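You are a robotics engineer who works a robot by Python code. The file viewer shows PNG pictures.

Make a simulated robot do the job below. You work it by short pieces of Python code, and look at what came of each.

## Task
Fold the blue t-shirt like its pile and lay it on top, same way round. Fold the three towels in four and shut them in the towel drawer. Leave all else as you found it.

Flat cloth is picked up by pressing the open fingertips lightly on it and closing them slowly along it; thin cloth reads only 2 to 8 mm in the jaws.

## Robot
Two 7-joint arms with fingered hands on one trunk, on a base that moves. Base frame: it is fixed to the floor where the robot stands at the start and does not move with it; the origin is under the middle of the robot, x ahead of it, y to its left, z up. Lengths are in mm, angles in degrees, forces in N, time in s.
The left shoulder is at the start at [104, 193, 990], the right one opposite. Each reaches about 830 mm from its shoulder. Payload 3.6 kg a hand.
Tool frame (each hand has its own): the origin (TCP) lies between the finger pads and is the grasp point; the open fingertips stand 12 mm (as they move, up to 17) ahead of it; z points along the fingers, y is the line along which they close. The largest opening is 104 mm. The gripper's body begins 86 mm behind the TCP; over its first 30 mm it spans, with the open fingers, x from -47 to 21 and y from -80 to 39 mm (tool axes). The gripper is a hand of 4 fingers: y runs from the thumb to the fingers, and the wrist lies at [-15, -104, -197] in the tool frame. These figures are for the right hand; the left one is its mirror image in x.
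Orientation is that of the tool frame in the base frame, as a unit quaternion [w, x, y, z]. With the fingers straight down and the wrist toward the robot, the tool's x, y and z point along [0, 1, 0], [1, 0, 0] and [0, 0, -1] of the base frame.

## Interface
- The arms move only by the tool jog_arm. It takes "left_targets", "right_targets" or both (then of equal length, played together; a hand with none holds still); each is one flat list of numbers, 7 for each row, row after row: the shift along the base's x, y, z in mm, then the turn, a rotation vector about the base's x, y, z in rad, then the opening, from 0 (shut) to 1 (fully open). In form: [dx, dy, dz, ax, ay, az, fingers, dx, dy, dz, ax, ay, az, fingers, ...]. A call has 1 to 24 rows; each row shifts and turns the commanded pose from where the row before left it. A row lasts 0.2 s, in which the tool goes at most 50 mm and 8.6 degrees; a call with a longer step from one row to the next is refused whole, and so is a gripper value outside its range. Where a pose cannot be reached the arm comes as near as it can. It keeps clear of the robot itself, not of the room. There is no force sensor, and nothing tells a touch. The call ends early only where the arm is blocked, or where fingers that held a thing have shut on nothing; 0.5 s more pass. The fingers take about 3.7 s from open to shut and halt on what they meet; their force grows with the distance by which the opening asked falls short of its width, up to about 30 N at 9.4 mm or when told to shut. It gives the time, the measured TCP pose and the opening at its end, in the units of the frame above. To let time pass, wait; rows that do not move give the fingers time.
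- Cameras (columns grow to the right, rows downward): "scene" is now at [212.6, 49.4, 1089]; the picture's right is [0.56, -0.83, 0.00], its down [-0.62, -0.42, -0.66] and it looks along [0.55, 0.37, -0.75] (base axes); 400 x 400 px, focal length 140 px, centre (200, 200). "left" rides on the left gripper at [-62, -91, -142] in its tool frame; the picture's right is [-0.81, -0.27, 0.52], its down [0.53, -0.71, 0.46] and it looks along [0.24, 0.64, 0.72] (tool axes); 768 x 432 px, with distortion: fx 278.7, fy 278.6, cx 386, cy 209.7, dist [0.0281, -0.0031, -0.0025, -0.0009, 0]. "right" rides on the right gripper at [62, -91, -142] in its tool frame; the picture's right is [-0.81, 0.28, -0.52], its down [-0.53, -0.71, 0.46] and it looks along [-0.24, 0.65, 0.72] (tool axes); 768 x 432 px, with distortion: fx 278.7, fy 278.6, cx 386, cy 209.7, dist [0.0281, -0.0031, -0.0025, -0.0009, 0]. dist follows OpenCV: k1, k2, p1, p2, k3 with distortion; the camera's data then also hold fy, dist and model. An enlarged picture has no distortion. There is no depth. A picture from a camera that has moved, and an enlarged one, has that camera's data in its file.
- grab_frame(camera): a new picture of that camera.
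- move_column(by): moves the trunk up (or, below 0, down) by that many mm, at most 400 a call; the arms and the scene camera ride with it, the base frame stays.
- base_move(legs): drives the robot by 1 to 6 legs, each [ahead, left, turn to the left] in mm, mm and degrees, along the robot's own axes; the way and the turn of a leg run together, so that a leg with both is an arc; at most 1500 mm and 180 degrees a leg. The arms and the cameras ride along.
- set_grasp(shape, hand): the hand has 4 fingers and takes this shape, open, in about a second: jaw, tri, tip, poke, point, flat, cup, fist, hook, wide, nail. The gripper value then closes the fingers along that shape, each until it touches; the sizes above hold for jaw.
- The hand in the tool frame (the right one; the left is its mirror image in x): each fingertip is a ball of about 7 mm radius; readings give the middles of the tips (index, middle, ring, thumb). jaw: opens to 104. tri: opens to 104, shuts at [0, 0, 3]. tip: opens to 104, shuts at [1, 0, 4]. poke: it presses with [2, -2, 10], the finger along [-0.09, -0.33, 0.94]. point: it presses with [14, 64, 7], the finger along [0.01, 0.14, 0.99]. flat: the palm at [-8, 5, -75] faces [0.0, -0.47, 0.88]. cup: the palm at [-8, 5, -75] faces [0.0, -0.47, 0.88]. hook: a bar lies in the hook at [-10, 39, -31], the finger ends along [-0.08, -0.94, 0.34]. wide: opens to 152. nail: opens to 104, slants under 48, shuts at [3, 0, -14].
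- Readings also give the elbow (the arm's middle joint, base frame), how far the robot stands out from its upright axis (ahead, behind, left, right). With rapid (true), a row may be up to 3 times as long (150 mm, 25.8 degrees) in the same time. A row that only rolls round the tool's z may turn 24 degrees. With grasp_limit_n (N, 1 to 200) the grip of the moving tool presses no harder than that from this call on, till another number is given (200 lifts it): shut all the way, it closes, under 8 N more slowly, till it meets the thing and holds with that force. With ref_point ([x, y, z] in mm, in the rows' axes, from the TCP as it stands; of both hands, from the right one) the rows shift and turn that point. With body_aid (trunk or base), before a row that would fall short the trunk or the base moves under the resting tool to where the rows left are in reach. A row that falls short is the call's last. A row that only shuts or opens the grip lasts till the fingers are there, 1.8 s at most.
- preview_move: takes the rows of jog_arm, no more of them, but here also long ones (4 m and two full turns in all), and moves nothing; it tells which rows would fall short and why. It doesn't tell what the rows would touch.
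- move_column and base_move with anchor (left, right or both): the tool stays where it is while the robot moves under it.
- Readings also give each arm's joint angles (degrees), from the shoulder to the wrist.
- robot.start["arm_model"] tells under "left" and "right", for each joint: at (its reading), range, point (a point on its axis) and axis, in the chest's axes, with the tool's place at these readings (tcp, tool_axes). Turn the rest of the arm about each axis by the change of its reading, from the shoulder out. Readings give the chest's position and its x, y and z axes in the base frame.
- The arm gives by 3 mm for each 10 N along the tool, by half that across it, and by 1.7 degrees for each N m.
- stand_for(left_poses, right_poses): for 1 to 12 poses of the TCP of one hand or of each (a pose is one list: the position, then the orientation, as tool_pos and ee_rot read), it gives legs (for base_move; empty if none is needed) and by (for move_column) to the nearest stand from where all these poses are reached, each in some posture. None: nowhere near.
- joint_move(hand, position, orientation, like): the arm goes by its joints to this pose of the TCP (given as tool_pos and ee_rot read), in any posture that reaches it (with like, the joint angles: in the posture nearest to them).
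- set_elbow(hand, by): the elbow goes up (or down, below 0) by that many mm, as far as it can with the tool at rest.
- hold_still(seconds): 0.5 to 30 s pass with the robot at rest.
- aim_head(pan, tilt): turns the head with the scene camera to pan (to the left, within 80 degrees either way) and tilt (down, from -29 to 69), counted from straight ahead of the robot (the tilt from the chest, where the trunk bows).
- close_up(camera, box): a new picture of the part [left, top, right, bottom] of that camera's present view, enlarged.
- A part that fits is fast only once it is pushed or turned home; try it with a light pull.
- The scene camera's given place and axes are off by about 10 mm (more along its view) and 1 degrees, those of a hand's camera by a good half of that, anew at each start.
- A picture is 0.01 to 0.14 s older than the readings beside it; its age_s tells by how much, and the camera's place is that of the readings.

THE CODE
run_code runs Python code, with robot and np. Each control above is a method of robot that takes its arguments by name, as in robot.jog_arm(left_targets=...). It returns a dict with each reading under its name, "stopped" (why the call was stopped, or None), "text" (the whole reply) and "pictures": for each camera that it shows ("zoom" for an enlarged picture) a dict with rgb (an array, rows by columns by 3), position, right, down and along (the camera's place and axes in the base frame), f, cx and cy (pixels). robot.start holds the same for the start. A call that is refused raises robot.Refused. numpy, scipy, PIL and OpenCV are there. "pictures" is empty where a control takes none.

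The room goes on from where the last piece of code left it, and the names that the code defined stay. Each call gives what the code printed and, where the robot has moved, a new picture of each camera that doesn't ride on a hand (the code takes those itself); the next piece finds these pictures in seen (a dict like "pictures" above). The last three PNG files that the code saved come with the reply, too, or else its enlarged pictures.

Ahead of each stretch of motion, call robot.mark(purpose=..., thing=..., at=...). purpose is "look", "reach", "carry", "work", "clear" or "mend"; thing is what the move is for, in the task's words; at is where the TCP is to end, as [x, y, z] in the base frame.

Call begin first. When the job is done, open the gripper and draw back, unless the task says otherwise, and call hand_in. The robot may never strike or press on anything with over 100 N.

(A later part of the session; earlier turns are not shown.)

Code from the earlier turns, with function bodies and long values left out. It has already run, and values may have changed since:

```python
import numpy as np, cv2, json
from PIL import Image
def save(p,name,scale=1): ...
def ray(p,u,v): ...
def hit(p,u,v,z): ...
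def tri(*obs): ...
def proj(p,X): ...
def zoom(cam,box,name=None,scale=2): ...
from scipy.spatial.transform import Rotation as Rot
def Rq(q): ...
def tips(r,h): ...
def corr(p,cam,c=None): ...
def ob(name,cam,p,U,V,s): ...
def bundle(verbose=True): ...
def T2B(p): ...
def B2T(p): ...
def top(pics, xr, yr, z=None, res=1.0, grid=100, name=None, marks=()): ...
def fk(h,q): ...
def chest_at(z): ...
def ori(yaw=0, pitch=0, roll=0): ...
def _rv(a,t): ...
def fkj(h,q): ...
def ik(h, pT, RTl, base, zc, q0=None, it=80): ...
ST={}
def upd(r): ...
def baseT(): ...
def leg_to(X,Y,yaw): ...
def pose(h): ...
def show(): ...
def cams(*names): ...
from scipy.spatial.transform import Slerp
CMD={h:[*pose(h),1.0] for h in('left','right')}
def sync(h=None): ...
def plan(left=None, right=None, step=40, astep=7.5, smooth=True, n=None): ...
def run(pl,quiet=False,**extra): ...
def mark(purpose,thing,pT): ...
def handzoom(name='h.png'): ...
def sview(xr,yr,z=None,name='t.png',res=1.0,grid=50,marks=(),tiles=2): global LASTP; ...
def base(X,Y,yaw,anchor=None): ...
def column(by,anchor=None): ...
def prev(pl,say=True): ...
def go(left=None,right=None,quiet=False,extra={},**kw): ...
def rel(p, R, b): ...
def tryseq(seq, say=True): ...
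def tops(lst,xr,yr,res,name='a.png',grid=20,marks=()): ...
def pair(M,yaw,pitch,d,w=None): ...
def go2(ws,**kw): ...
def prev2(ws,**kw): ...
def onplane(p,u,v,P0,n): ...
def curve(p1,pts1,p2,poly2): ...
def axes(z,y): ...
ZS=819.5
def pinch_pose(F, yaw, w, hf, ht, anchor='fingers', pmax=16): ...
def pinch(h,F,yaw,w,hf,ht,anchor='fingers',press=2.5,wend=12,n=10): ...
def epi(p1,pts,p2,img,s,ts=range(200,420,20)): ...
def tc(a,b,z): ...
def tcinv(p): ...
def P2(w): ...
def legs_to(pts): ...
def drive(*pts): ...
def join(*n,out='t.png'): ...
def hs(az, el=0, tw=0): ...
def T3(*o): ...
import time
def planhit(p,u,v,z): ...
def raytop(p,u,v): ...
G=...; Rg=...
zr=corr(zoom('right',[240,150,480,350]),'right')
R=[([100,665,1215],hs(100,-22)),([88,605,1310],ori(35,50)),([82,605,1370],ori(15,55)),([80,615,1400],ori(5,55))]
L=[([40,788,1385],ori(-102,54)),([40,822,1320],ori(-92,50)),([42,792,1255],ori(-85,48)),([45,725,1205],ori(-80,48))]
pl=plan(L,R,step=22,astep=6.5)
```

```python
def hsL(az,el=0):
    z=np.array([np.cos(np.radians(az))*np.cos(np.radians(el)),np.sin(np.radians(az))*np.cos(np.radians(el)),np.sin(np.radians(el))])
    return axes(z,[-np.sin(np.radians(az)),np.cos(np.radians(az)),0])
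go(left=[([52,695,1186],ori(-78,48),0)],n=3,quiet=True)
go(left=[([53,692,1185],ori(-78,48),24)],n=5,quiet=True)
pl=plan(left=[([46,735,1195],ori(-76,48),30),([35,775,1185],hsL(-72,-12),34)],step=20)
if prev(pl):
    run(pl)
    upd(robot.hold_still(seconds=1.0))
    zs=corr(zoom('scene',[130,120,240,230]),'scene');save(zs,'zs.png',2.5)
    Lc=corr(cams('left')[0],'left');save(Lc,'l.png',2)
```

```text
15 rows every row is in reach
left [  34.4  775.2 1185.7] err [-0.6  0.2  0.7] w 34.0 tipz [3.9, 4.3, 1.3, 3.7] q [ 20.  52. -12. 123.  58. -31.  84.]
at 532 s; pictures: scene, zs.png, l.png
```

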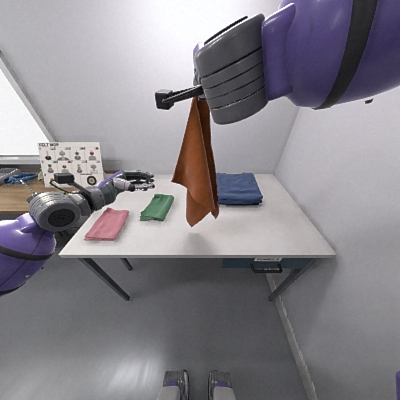

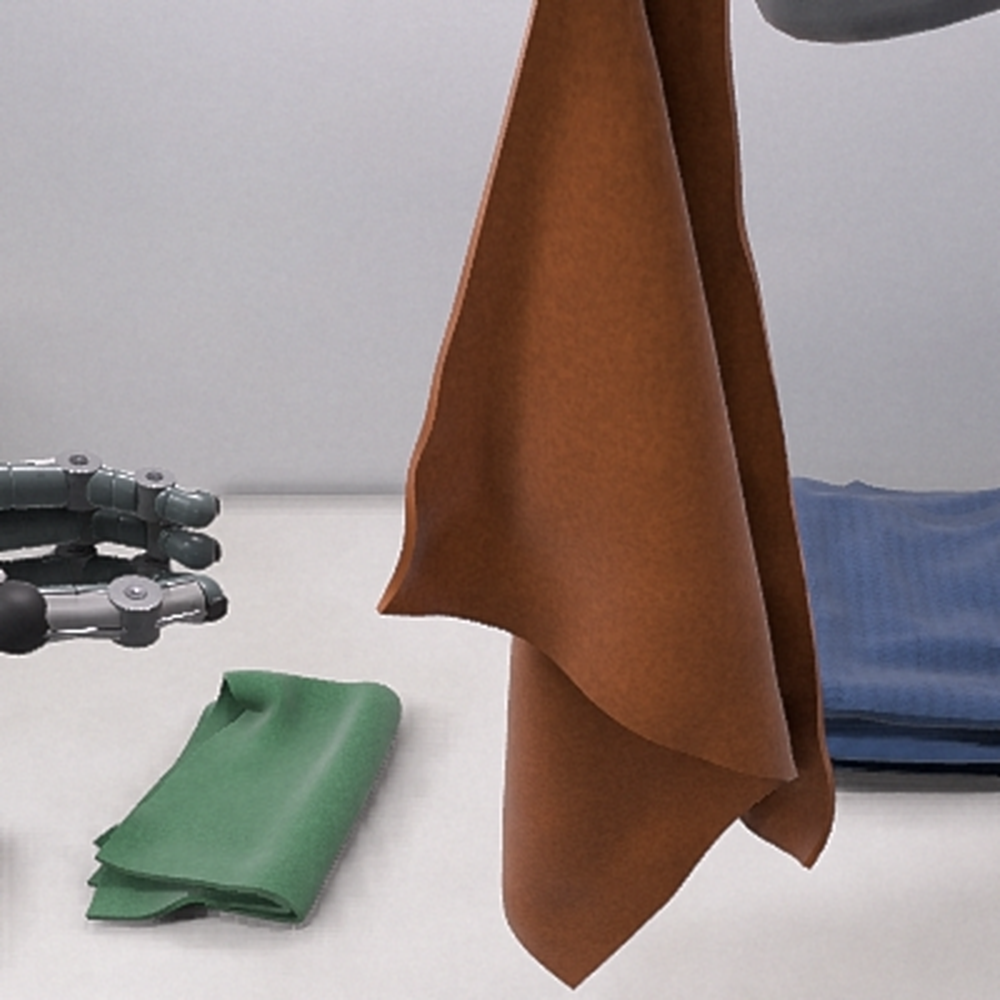

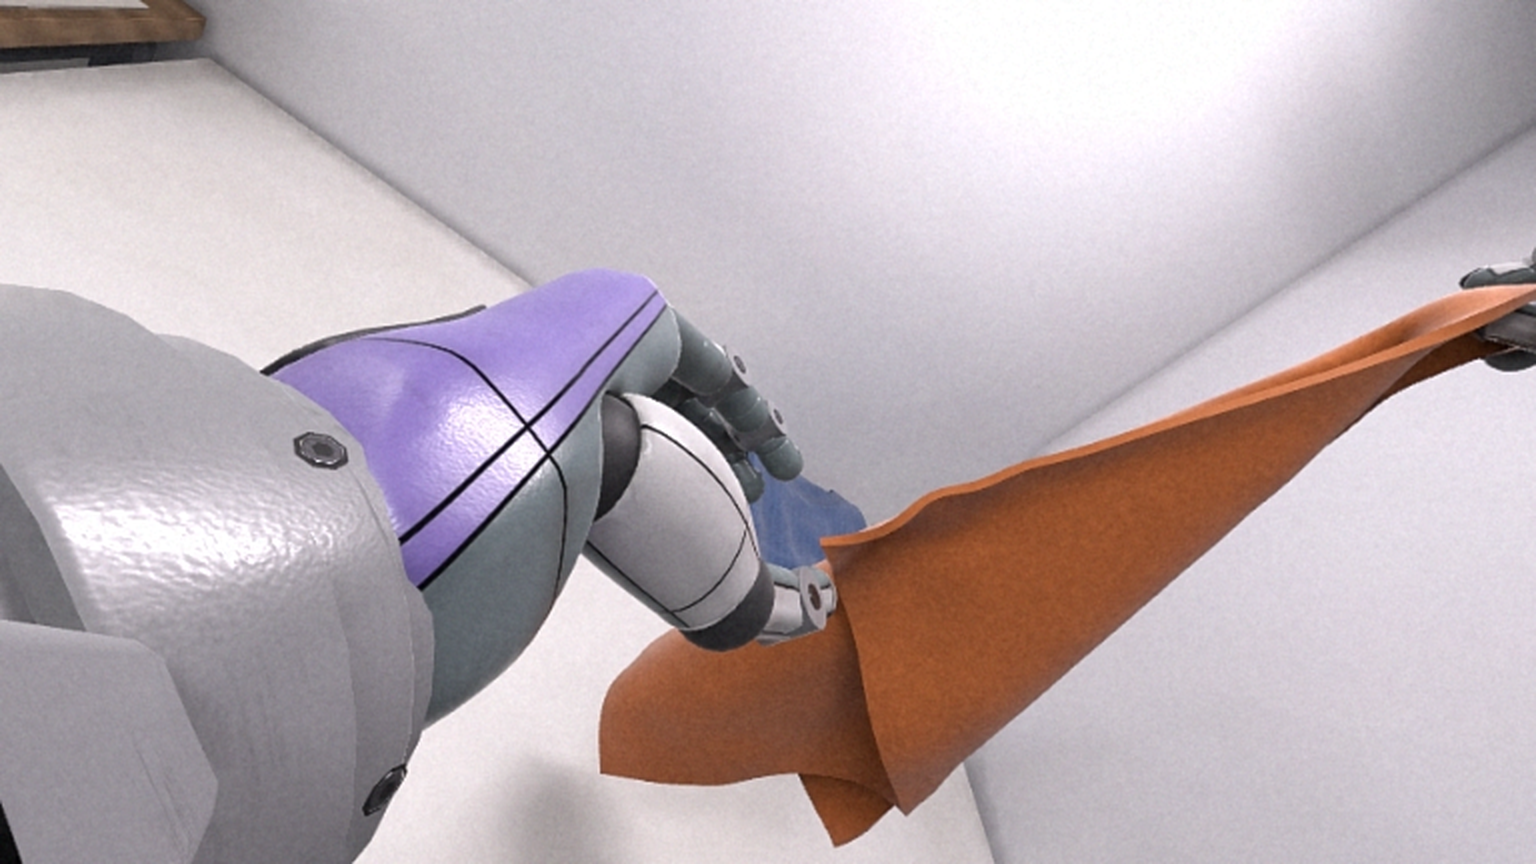

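```python
print('A',T3((zs,380,611,2.5),(Lc,822,543,2)))
print('top',curve(zs,np.array([(402,560),(410,480),(432,400),(455,290)])/2.5,Lc,np.array([(822,543),(870,536),(935,493),(1030,465),(1200,415),(1400,350)])/2))
print('side',curve(zs,np.array([(420,613),(470,618),(520,637),(580,685),(680,750),(795,777)])/2.5,Lc,np.array([(822,543),(838,590),(852,650),(868,725),(885,780),(906,813)])/2))
Lc_b=corr(cams('left')[0],'left');print(np.abs(Lc_b['rgb'].astype(int)-Lc['rgb']).max(2).__gt__(50).sum())
```

```text
A (array([  75.,  720., 1150.]), [9.5, 9.5])
top [[  88.  712. 1154.]
 [  82.  704. 1192.]
 [  87.  693. 1221.]
 [  81.  680. 1263.]]
side [[  58.  701. 1149.]
 [  71.  685. 1138.]
 [  75.  667. 1125.]
 [  65.  643. 1109.]
 [  56.  602. 1082.]
 [  79.  551. 1047.]]
7872
at 536 s; pictures: none, as the robot has not moved
```

```python
def omask(p):
    im=p['rgb'].astype(int);return (im[...,0]-im[...,2]>25)&(im[...,0]>im[...,1]*1.35)
for i in range(5):
    Lc=corr(cams('left')[0],'left');m=omask(Lc);print(m.sum(),np.argwhere(m).mean(0).round(1));time.sleep(.25)
zs=corr(zoom('scene',[155,150,215,210]),'scene');save(zs,'zs.png',2.5)
zl=corr(zoom('left',[370,200,570,400]),'left');save(zl,'zl.png',2)
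```

```text
34194 [292.2 500.5]
34195 [292.2 500.4]
34179 [292.3 500.7]
34175 [292.2 500.5]
34178 [292.3 500.5]
at 536 s; pictures: zs.png, zl.png
```

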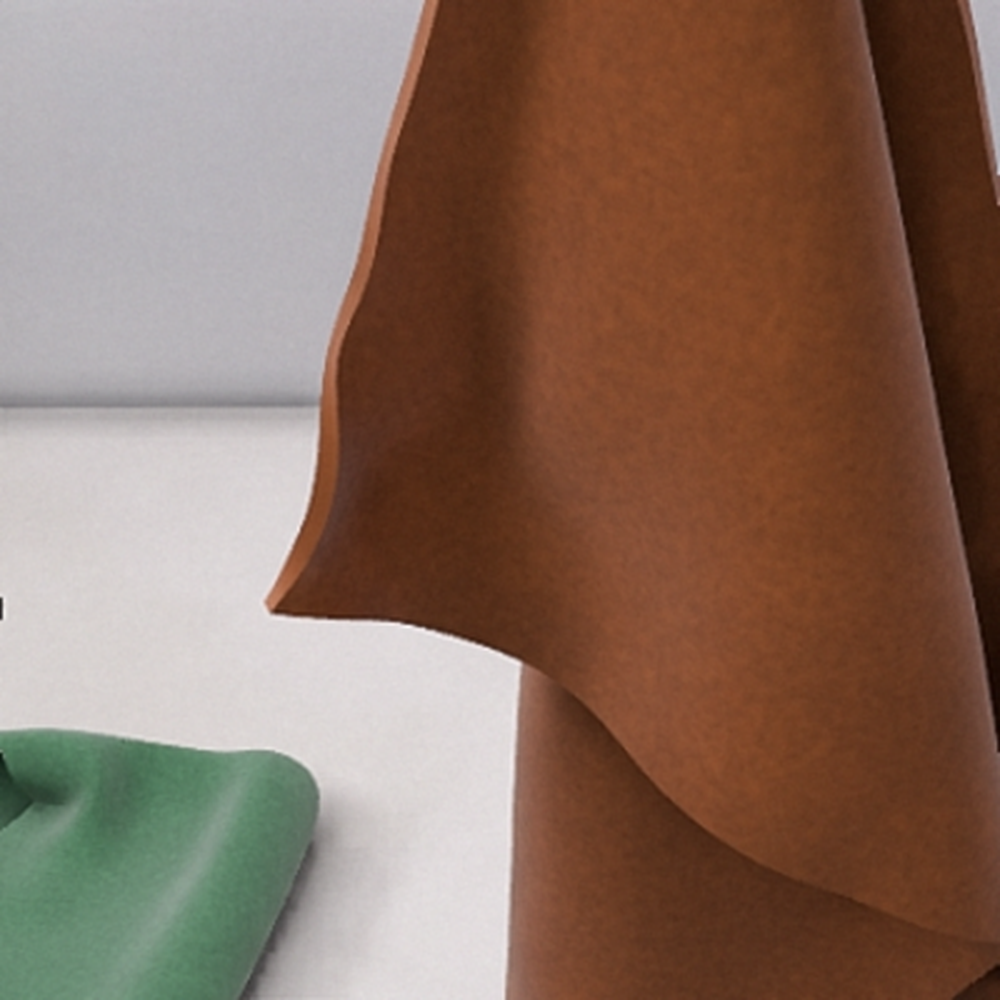

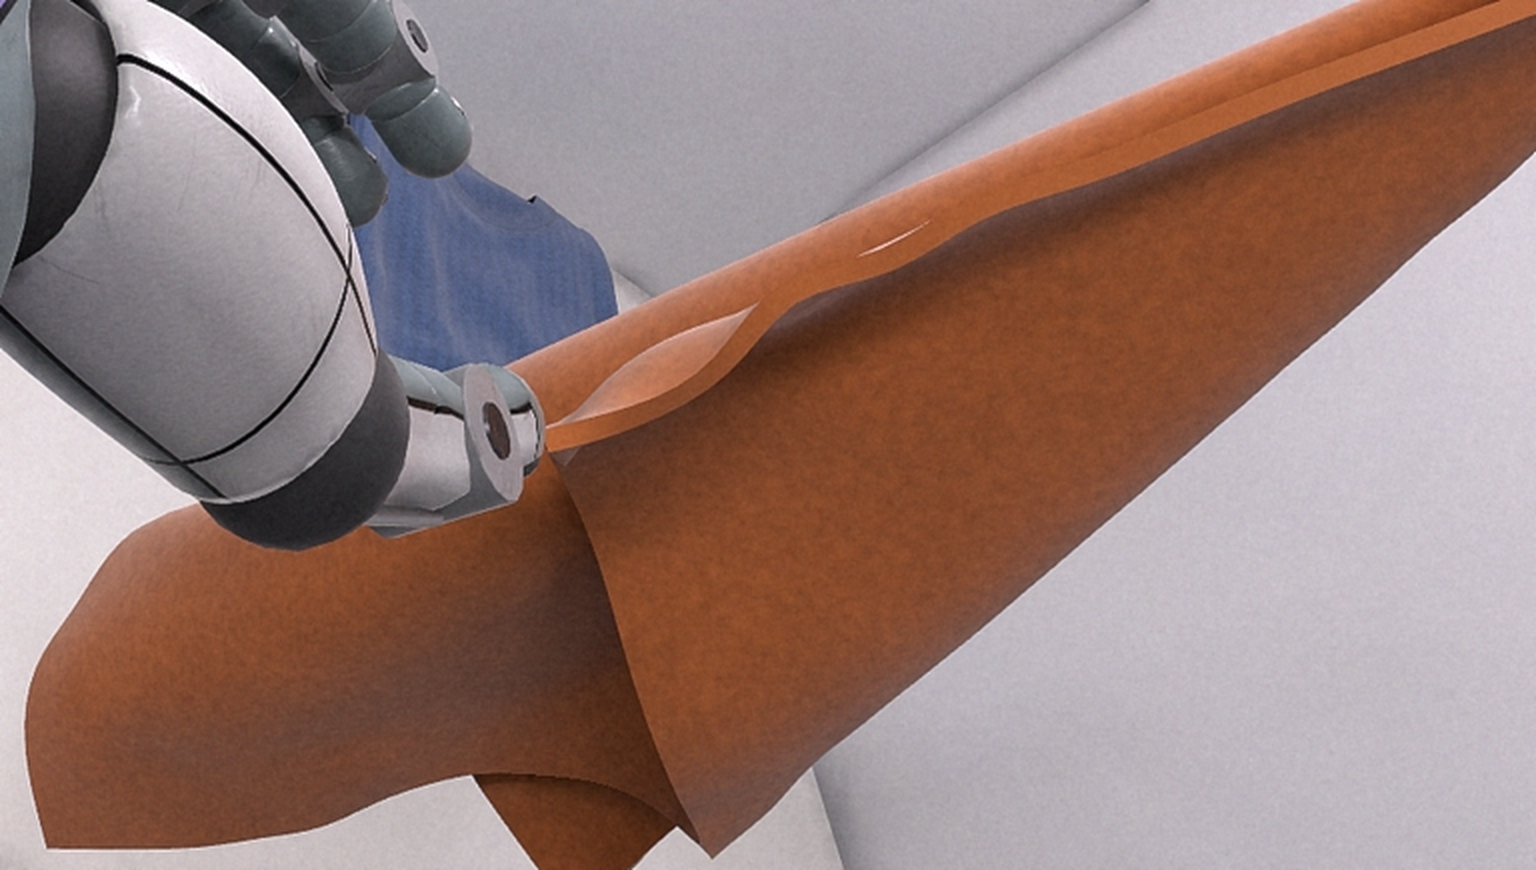

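```python
print('A',T3((zs,269,607,2.5),(zl,547,438,2)))
print('top',curve(zs,np.array([(305,545),(328,450),(333,370),(362,280),(392,130)])/2.5,zl,np.array([(547,438),(620,425),(700,385),(770,315),(870,265),(1000,200),(1250,110),(1530,10)])/2))
print('side',curve(zs,np.array([(330,617),(400,622),(470,640),(570,690),(680,805)])/2.5,zl,np.array([(549,450),(580,510),(605,580),(635,690),(670,790),(712,857)])/2))
```

```text
A (array([  51.,  716., 1158.]), [0.1, 0.1])
top [[  51.  708. 1172.]
 [  56.  701. 1191.]
 [  61.  699. 1206.]
 [  64.  692. 1222.]
 [  67.  684. 1251.]]
side [[  57.  706. 1151.]
 [  68.  694. 1142.]
 [  74.  680. 1134.]
 [  69.  659. 1124.]
 [  45.  635. 1111.]]
at 536 s; pictures: none, as the robot has not moved
```

```python
Rg=hsL(-57,-25);G=np.array([61,697,1167.])
pl=plan(left=[(G-Rg[:,2]*50,Rg,30),(G,Rg,28)],step=16)
if prev(pl):
    mark('reach','orange towel',G)
    run(pl,True)
    zl=corr(zoom('left',[300,170,540,350]),'left');save(zl,'zl0.png',1.3)
    go(left=[(G+Rg[:,2]*1,Rg,10),(G+Rg[:,2]*2,Rg,0)],n=5,quiet=True)
    go(left=[(None,None,0)],n=2)
    zl=corr(zoom('left',[300,170,540,350]),'left');save(zl,'zl.png',1.3)
    zs=corr(zoom('scene',[145,150,205,210]),'scene');save(zs,'zs.png',2)
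```

```text
6 rows every row is in reach
left [  61.8  695.8 1166.1] err [-0.2  0.3 -0.1] w 0.0 tipz [4.3, 4.2, -0.2, 1.0] q [ 34.  29. -26. 128.  14. -68. 102.]
at 544 s; pictures: scene, zl0.png, zl.png, zs.png
```

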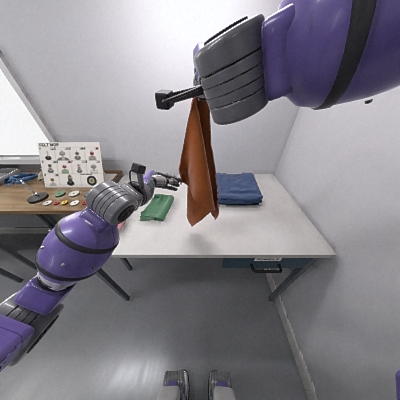

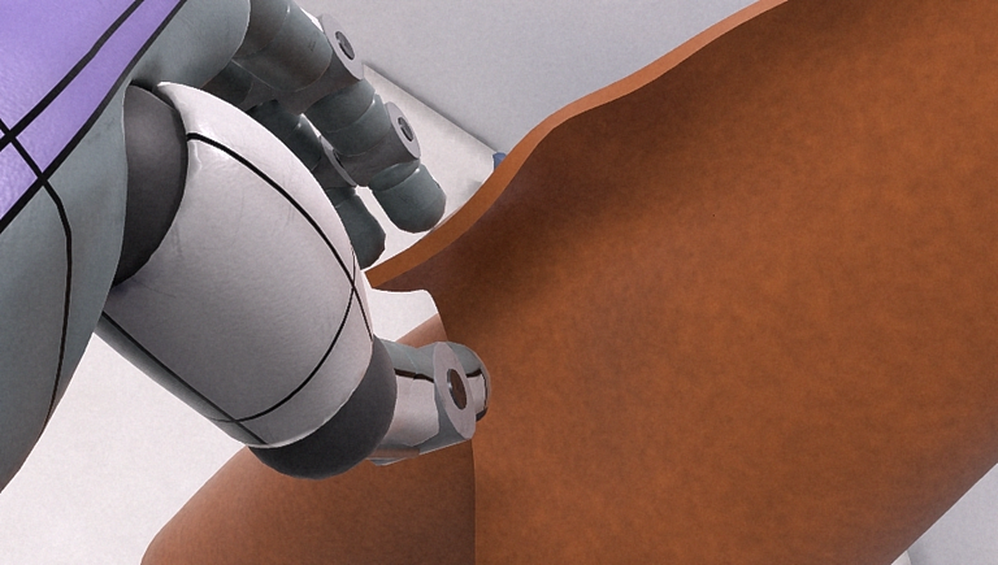

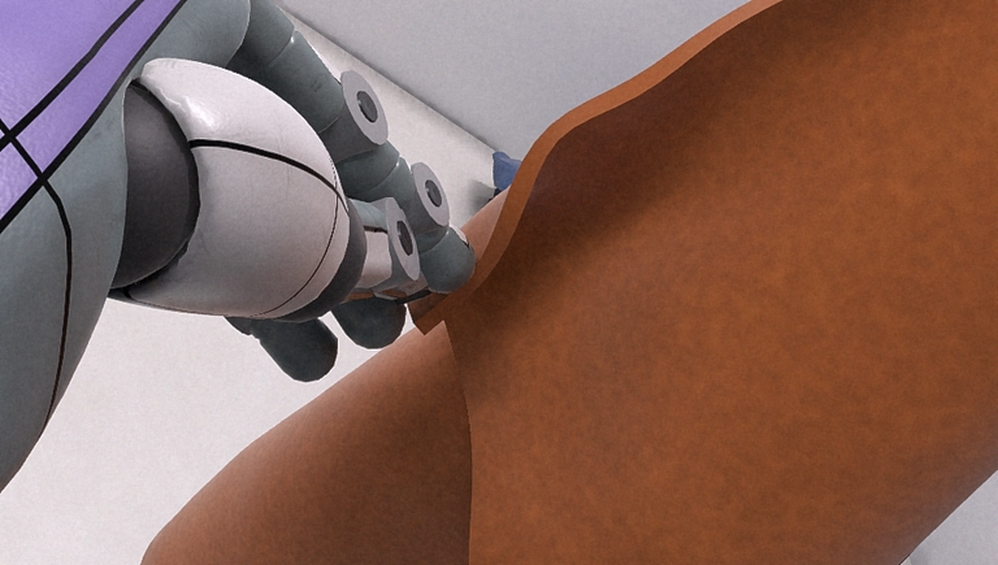

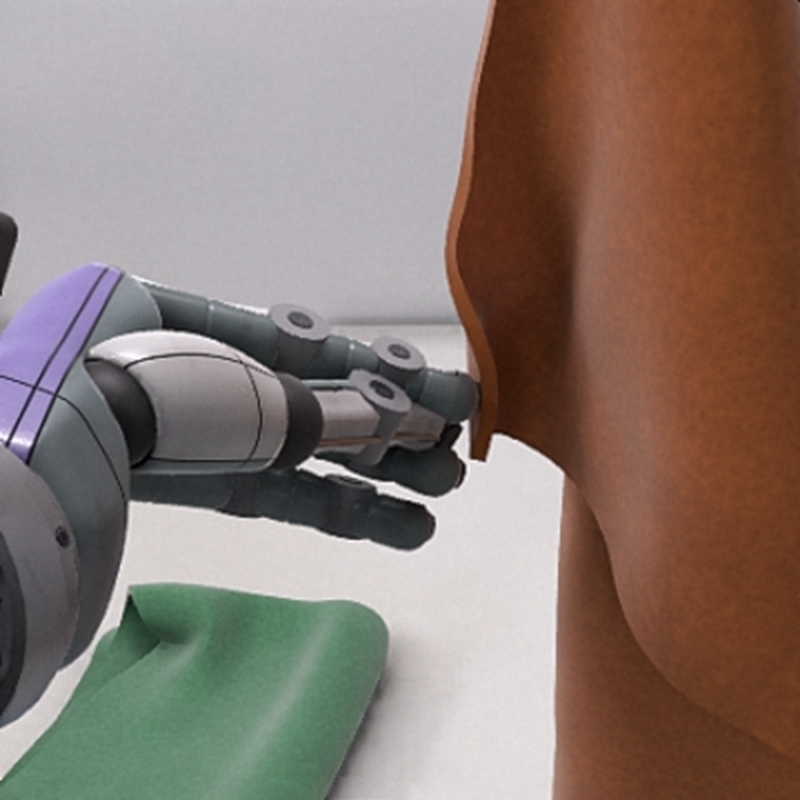

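```python
mark('mend','orange towel',G-Rg[:,2]*45)
go(left=[(G-Rg[:,2]*35+[0,0,2],Rg,4),(G-Rg[:,2]*48+[0,0,5],Rg,30)],n=7)
def settle(cam,nmax=25):
    last=None
    for i in range(nmax):
        m=omask(cams(cam)[0]);c=np.r_[m.sum()/300,np.argwhere(m).mean(0)]
        if last is not None and np.abs(c-last).max()<.35: k+=1
        else: k=0
        if k>=2: break
        last=c;time.sleep(.2)
    print('settled after',i)
settle('left')
zs=corr(zoom('scene',[155,150,215,210]),'scene');save(zs,'zs.png',2.5)
zl=corr(zoom('left',[350,180,550,380]),'left');save(zl,'zl.png',2)
```

```text
left [  36.2  733.3 1192.3] err [-1.1 -0.2  0. ] w 28.8 tipz [3.3, 3.7, -0.2, 2.1] q [ 32.  36. -19. 135.  22. -70. 102.]
settled after 5
at 548 s; pictures: scene, zs.png, zl.png
```

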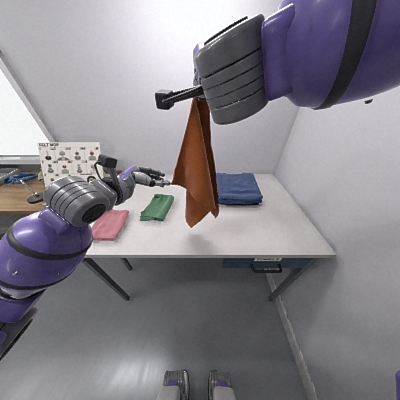

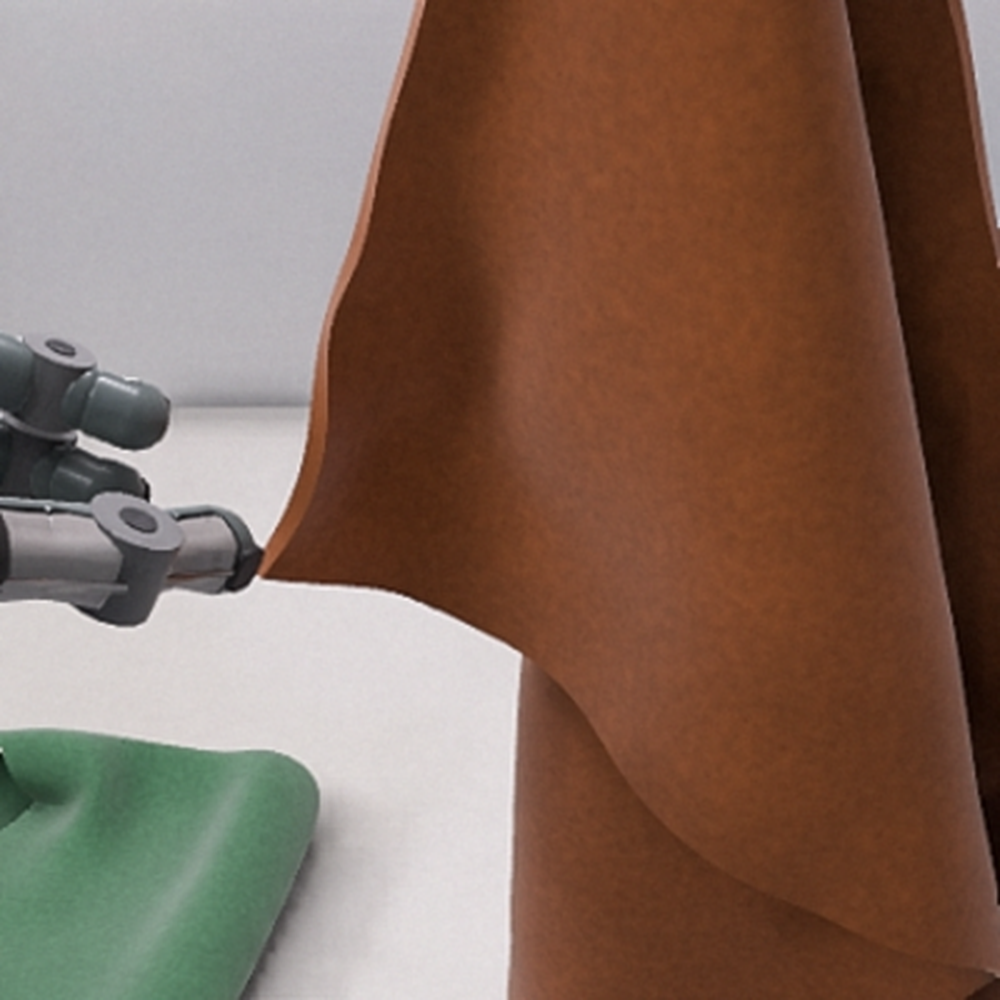

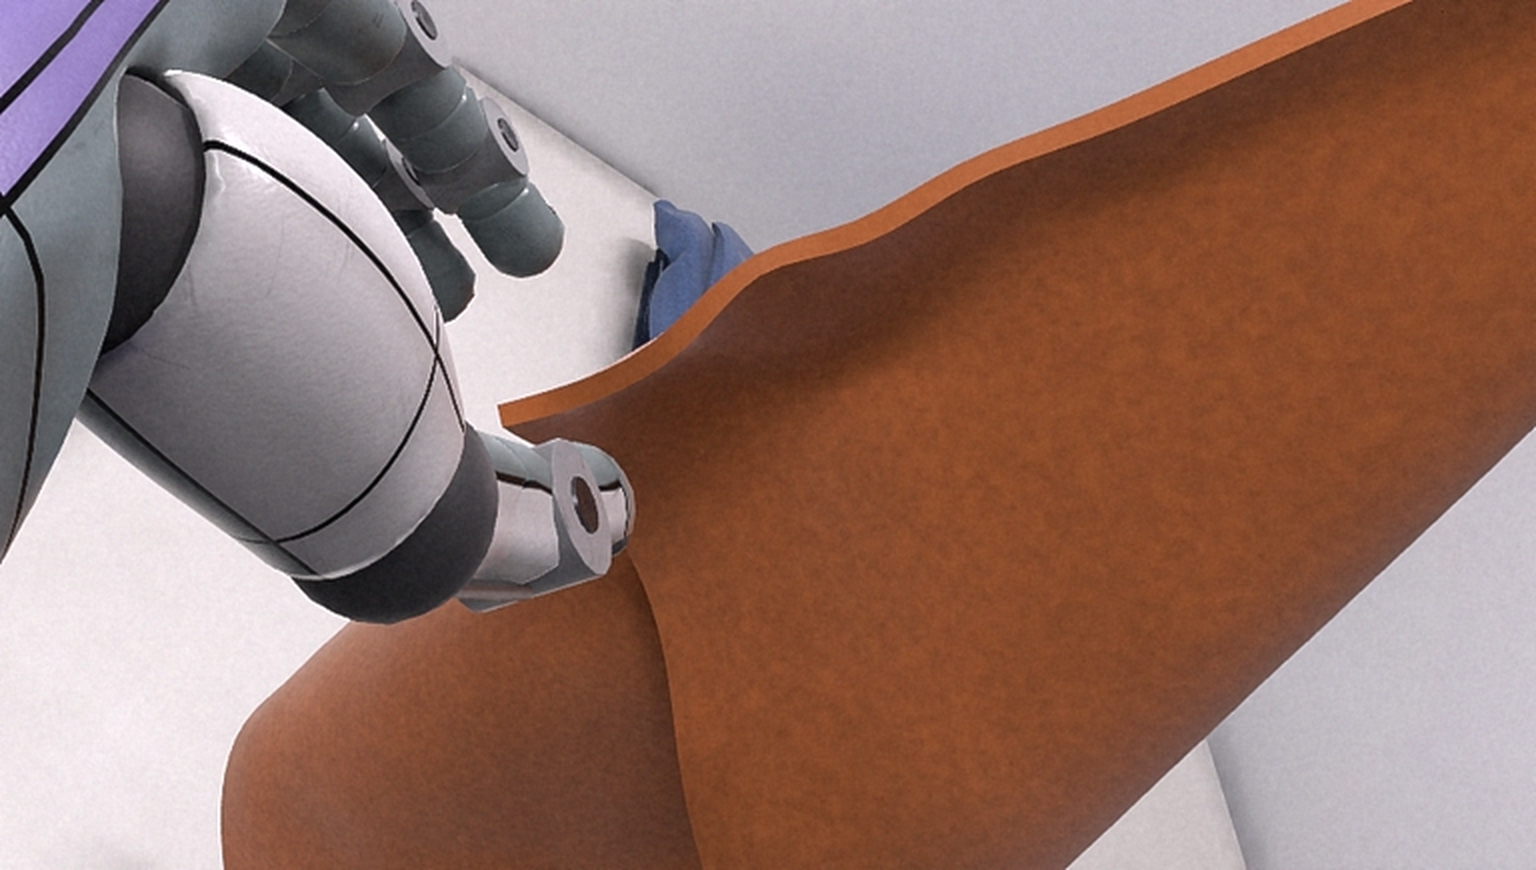

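```python
print('A',T3((zs,260,572,2.5),(zl,500,414,2)))
print('top',curve(zs,np.array([(295,520),(318,430),(326,340),(355,250),(385,120)])/2.5,zl,np.array([(500,414),(590,390),(680,335),(760,262),(870,228),(980,168),(1150,105),(1380,5)])/2))
print('side',curve(zs,np.array([(320,582),(390,592),(460,622),(570,698),(670,825)])/2.5,zl,np.array([(503,425),(545,450),(600,510),(632,560),(662,640),(680,750),(702,868)])/2))
print(B2T(tips(ST,'left')).round())
```

```text
A (array([  65.,  721., 1157.]), [0.6, 0.6])
top [[  67.  713. 1169.]
 [  70.  706. 1187.]
 [  75.  703. 1205.]
 [  75.  695. 1224.]
 [  75.  687. 1249.]]
side [[  51.  706. 1164.]
 [  64.  695. 1151.]
 [  85.  684. 1130.]
 [  69.  659. 1121.]
 [  44.  637. 1107.]]
[[  58.  741. 1196.]
 [  53.  746. 1180.]
 [  48.  755. 1167.]
 [  18.  720. 1190.]]
at 548 s; pictures: none, as the robot has not moved
```

```python
Rg=hsL(-59,-25);G=np.array([76,693,1168.])
go(left=[(G-Rg[:,2]*36,Rg,30),(G,Rg,28)],step=12)
settle('left')
zl=corr(zoom('left',[300,170,540,350]),'left');save(zl,'zl.png',1.6)
zs=corr(zoom('scene',[150,155,200,205]),'scene');save(zs,'zs.png',2)
```

```text
left [  75.3  693.1 1168.7] err [-0.7  0.1  0.7] w 27.8 tipz [3.3, 4.0, -0.2, 3.4] q [ 36.  29. -27. 124.  18. -65. 100.]
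settled after 3
at 550 s; pictures: scene, zl.png, zs.png
```

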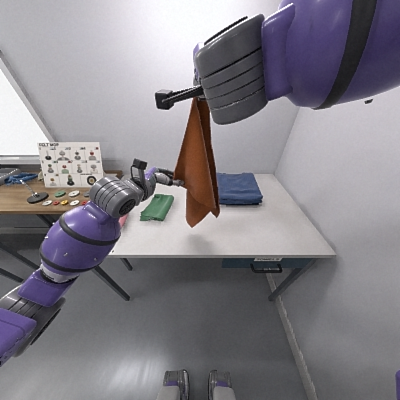

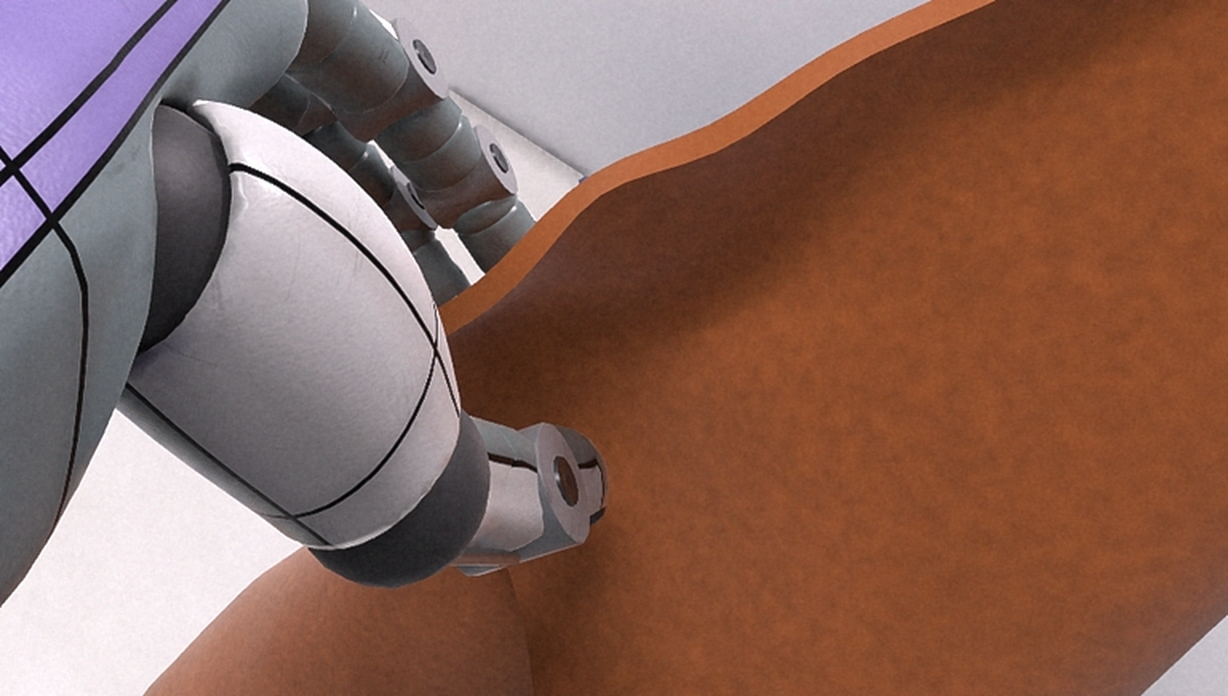

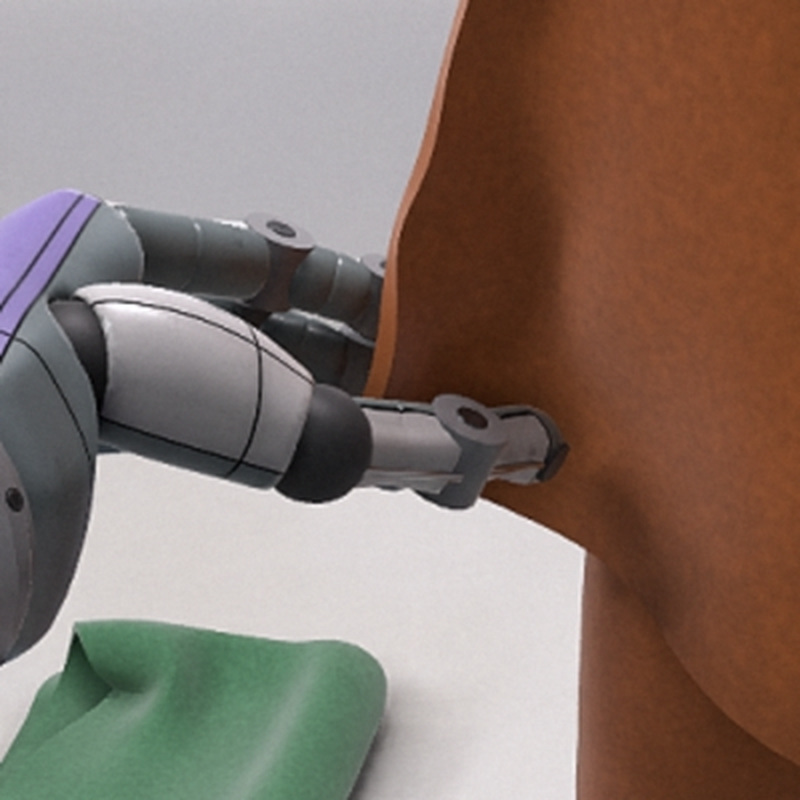

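```python
go(left=[(G,Rg,10),(G,Rg,0)],n=5,quiet=True)
go(left=[(None,None,0)],n=2)
zl=corr(zoom('left',[300,170,540,350]),'left');save(zl,'zl.png',1.6)
print(np.linalg.norm(CMD['left'][0]-CMD['right'][0]))
```

```text
left [  75.1  692.8 1168.4] err [-0.9 -0.2  0.4] w 0.8 tipz [5.4, 2.9, -0.3, -0.1] q [ 36.  29. -27. 124.  18. -65. 100.]
244.79379077092645
at 554 s; pictures: scene, zl.png
```

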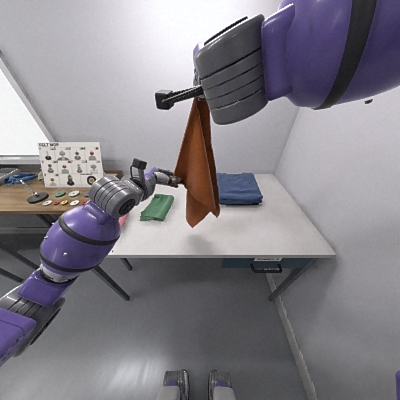

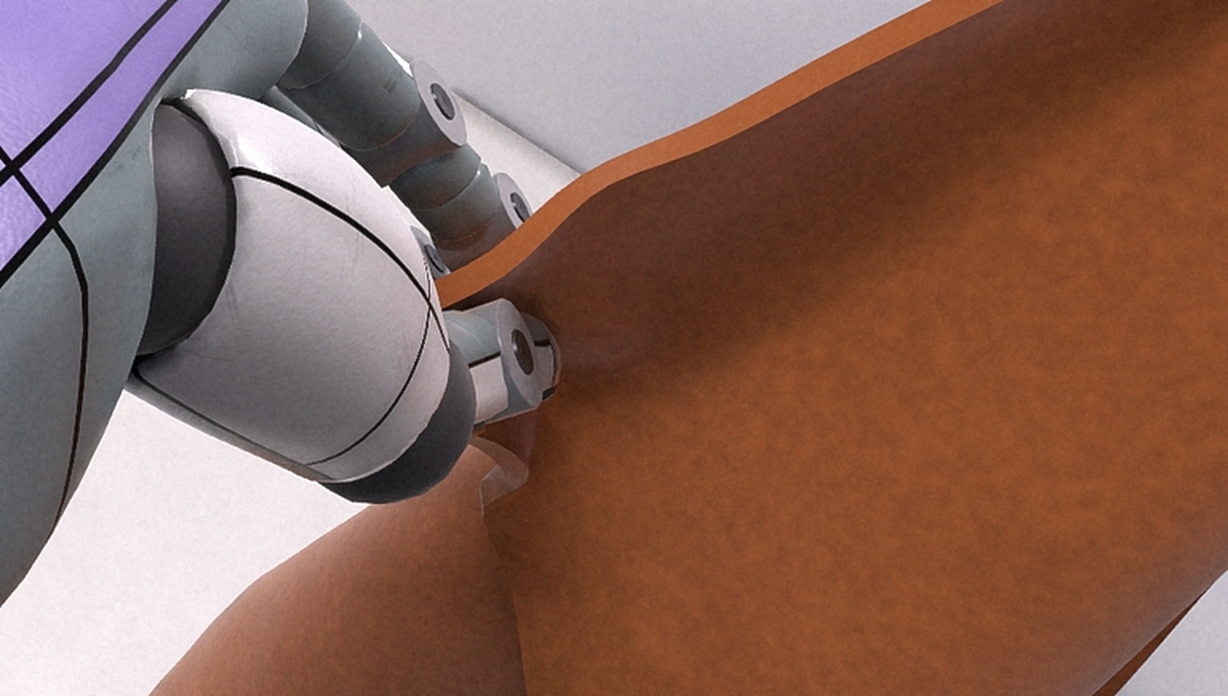

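```python
YC=628
e=pair([62,YC,1315],0,40,246)
R1=Rot.from_matrix(Rg);R2=Rot.from_matrix(e[0][1]);mid=Slerp([0,1],Rot.concatenate([R1,R2]))(0.55).as_matrix()
L=[([70,742,1232],mid),e[0]];R=[([72,540,1365],ori(2,48)),e[1]]
pl=plan(L,R,step=20,astep=6)
print(np.linalg.norm(pl['left']['p']-pl['right']['p'],axis=1).round())
if prev(pl):
    mark('work','orange towel',e[0][0])
    run(pl);print(ST['stands out'])
    settle('scene')
    zs=corr(zoom('scene',[125,100,275,250]),'scene');save(zs,'zs.png',2.5)
    Lc,Rc=cams('left','right')
    im=Image.new('RGB',(1536,432));im.paste(Image.fromarray(Lc['rgb']),(0,0));im.paste(Image.fromarray(Rc['rgb']),(768,0));im.save('h.png')
```

```text
[244. 243. 243. 243. 243. 242. 241. 240. 240. 240. 242. 246.]
12 rows every row is in reach
left [  60.7  750.4 1315. ] err [-1.3 -0.6 -0. ] w 0.2 tipz [5.1, 2.4, 0.1, -0.1] q [ 77.  37. -45. 130.  19. -96.  55.]
right [  61.1  504.5 1313.4] err [-0.9 -0.5 -1.6] w 1.8 tipz [4.6, 2.4, 0.5, -0.2] q [ 145.   46. -124.  131.   33.  -69.  103.]
[520.0, 260.0, 440.0, 470.0]
settled after 4
at 561 s; pictures: scene, zs.png, h.png
```

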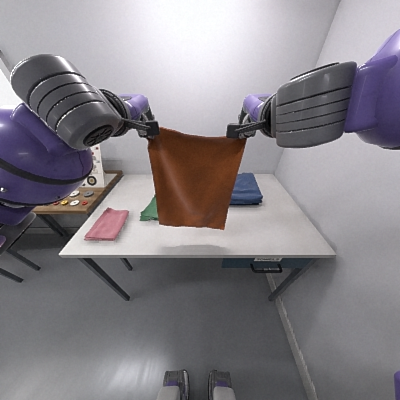

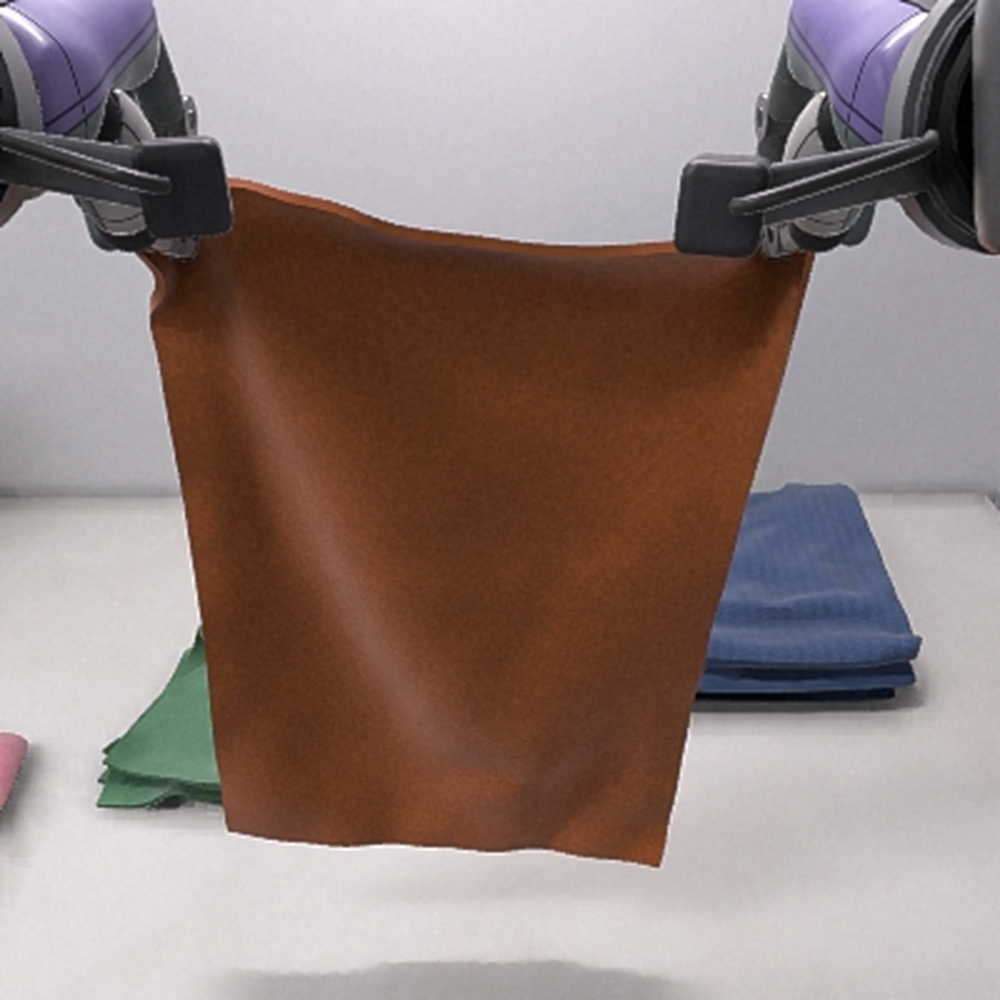

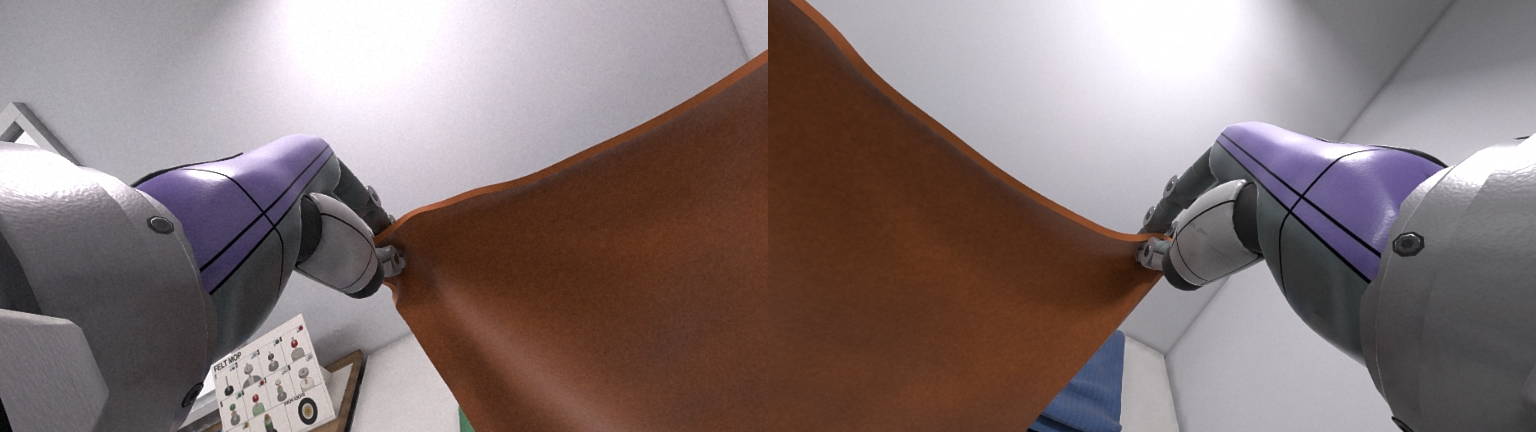

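```python
def pr2(X,z,p,dzl=-6,dxl=0):
    l,r=pair([X,YC,z],0,p,250);return (l[0]+[dxl,0,dzl],l[1],None),r
lay=[pr2(44,1250,33),pr2(50,1208,31),pr2(95,1165,30),pr2(182,1095,26),pr2(260,1040,22)]
fold=[pr2(200,1000,26),pr2(120,932,31,-4,3),pr2(70,853,36,0,8),pr2(66,846,36,0,8)]
pl=plan([w[0] for w in lay+fold],[w[1] for w in lay+fold],step=35);prev(pl)
```

```text
19 rows every row is in reach
at 561 s; pictures: scene
```

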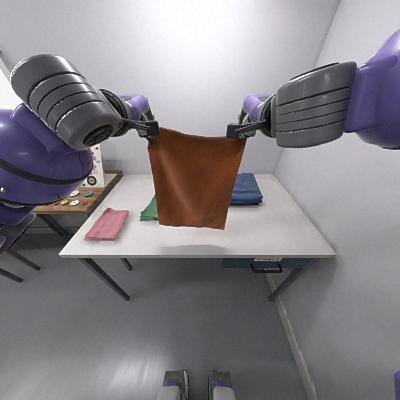

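```python
mark('work','orange towel',lay[-1][0][0])
go2(lay,step=22);print(ST['stands out'])
sview((-20,340),(420,860),z=ZS+3,res=0.55,grid=20)
```

```text
left [ 260.2  752.9 1035.5] err [ 0.2 -0.1  1.5] w 0.2 tipz [5.1, 2.4, 0.1, -0.1] q [ 69.  20. -58.  63.  16. -48.  48.]
right [ 260.   502.6 1040.3] err [ 0.  -0.4  0.3] w 2.0 tipz [4.6, 2.4, 0.5, -0.2] q [ 100.   22. -122.   65.   32.  -34.   92.]
[740.0, 260.0, 360.0, 360.0]
at 566 s; pictures: scene, t.png
```

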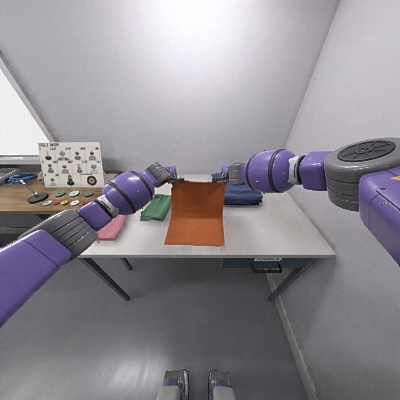

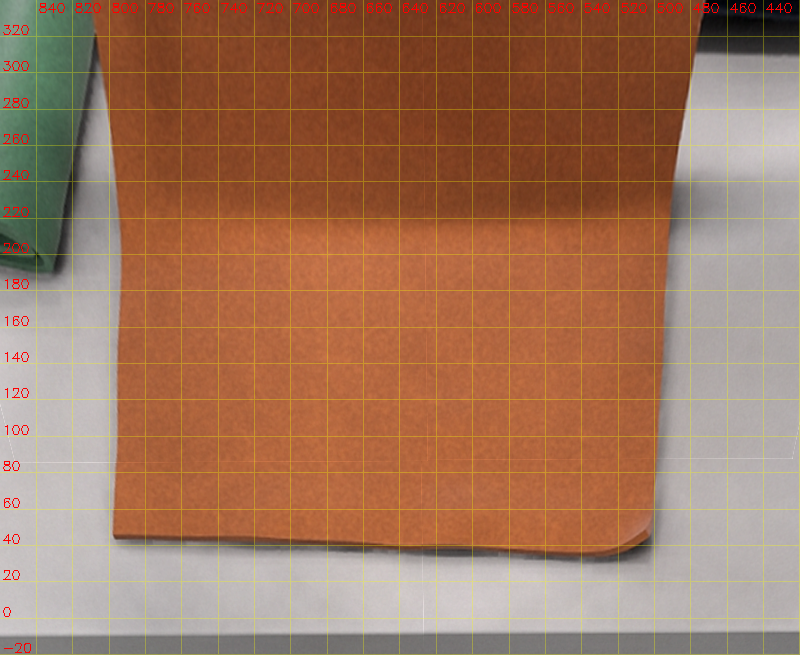

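```python
zs=corr(zoom('scene',[208,232,232,256]),'scene');save(zs,'zs.png',2)
Rc=corr(cams('right')[0],'right');save(Rc,'r.png',1.5)
pl=plan(*[[w] for w in pr2(292,1040,24)],step=12);prev(pl)
```

```text
3 rows every row is in reach
at 566 s; pictures: scene, zs.png, r.png
```

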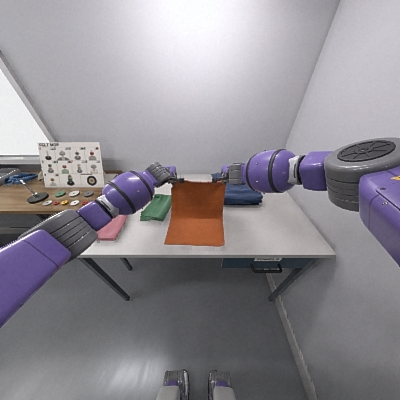

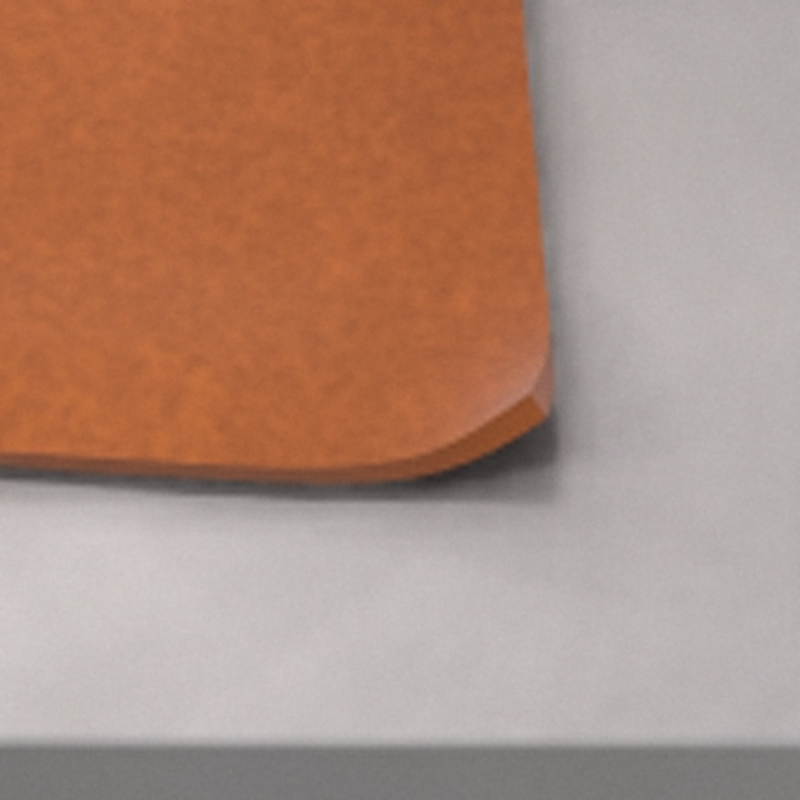

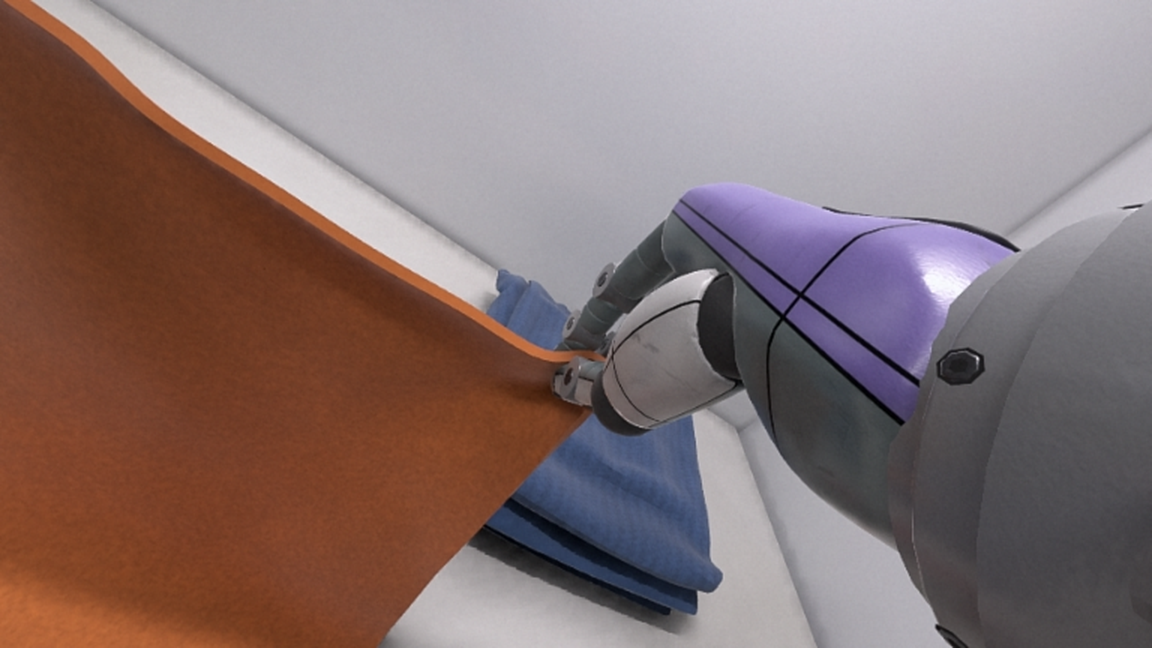

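```python
L=[([205,764,996],ori(-1,26)),([128,771,928],ori(-2,31)),([75,773,854],ori(-2,36)),([70,773,847],ori(-2,36))]
R=[([197,514,1000],ori(-1,26)),([112,521,932],ori(-2,31)),([56,523,854],ori(-2,36)),([52,523,847],ori(-2,36))]
mark('work','orange towel',R[-1][0])
go(left=L,right=R,step=22);print(ST['stands out'])
sview((-20,340),(420,860),z=ZS+6,res=0.55,grid=20)
Lc,Rc=cams('left','right')
im=Image.new('RGB',(1536,432));im.paste(Image.fromarray(Lc['rgb']),(0,0));im.paste(Image.fromarray(Rc['rgb']),(768,0));im.save('h.png')
```

```text
left [ 68.6 772.8 847.6] err [-1.4 -0.2  0.6] w 0.2 tipz [5.1, 2.4, 0.1, -0.1] q [ 23.  31. -51.  88. -48. -38.  91.]
right [ 51.3 522.8 847.1] err [-0.7 -0.2  0.1] w 2.0 tipz [4.6, 2.4, 0.5, -0.2] q [  69.   27. -125.   90.  -25.  -77.  131.]
[540.0, 260.0, 410.0, 390.0]
at 569 s; pictures: scene, t.png, h.png
```

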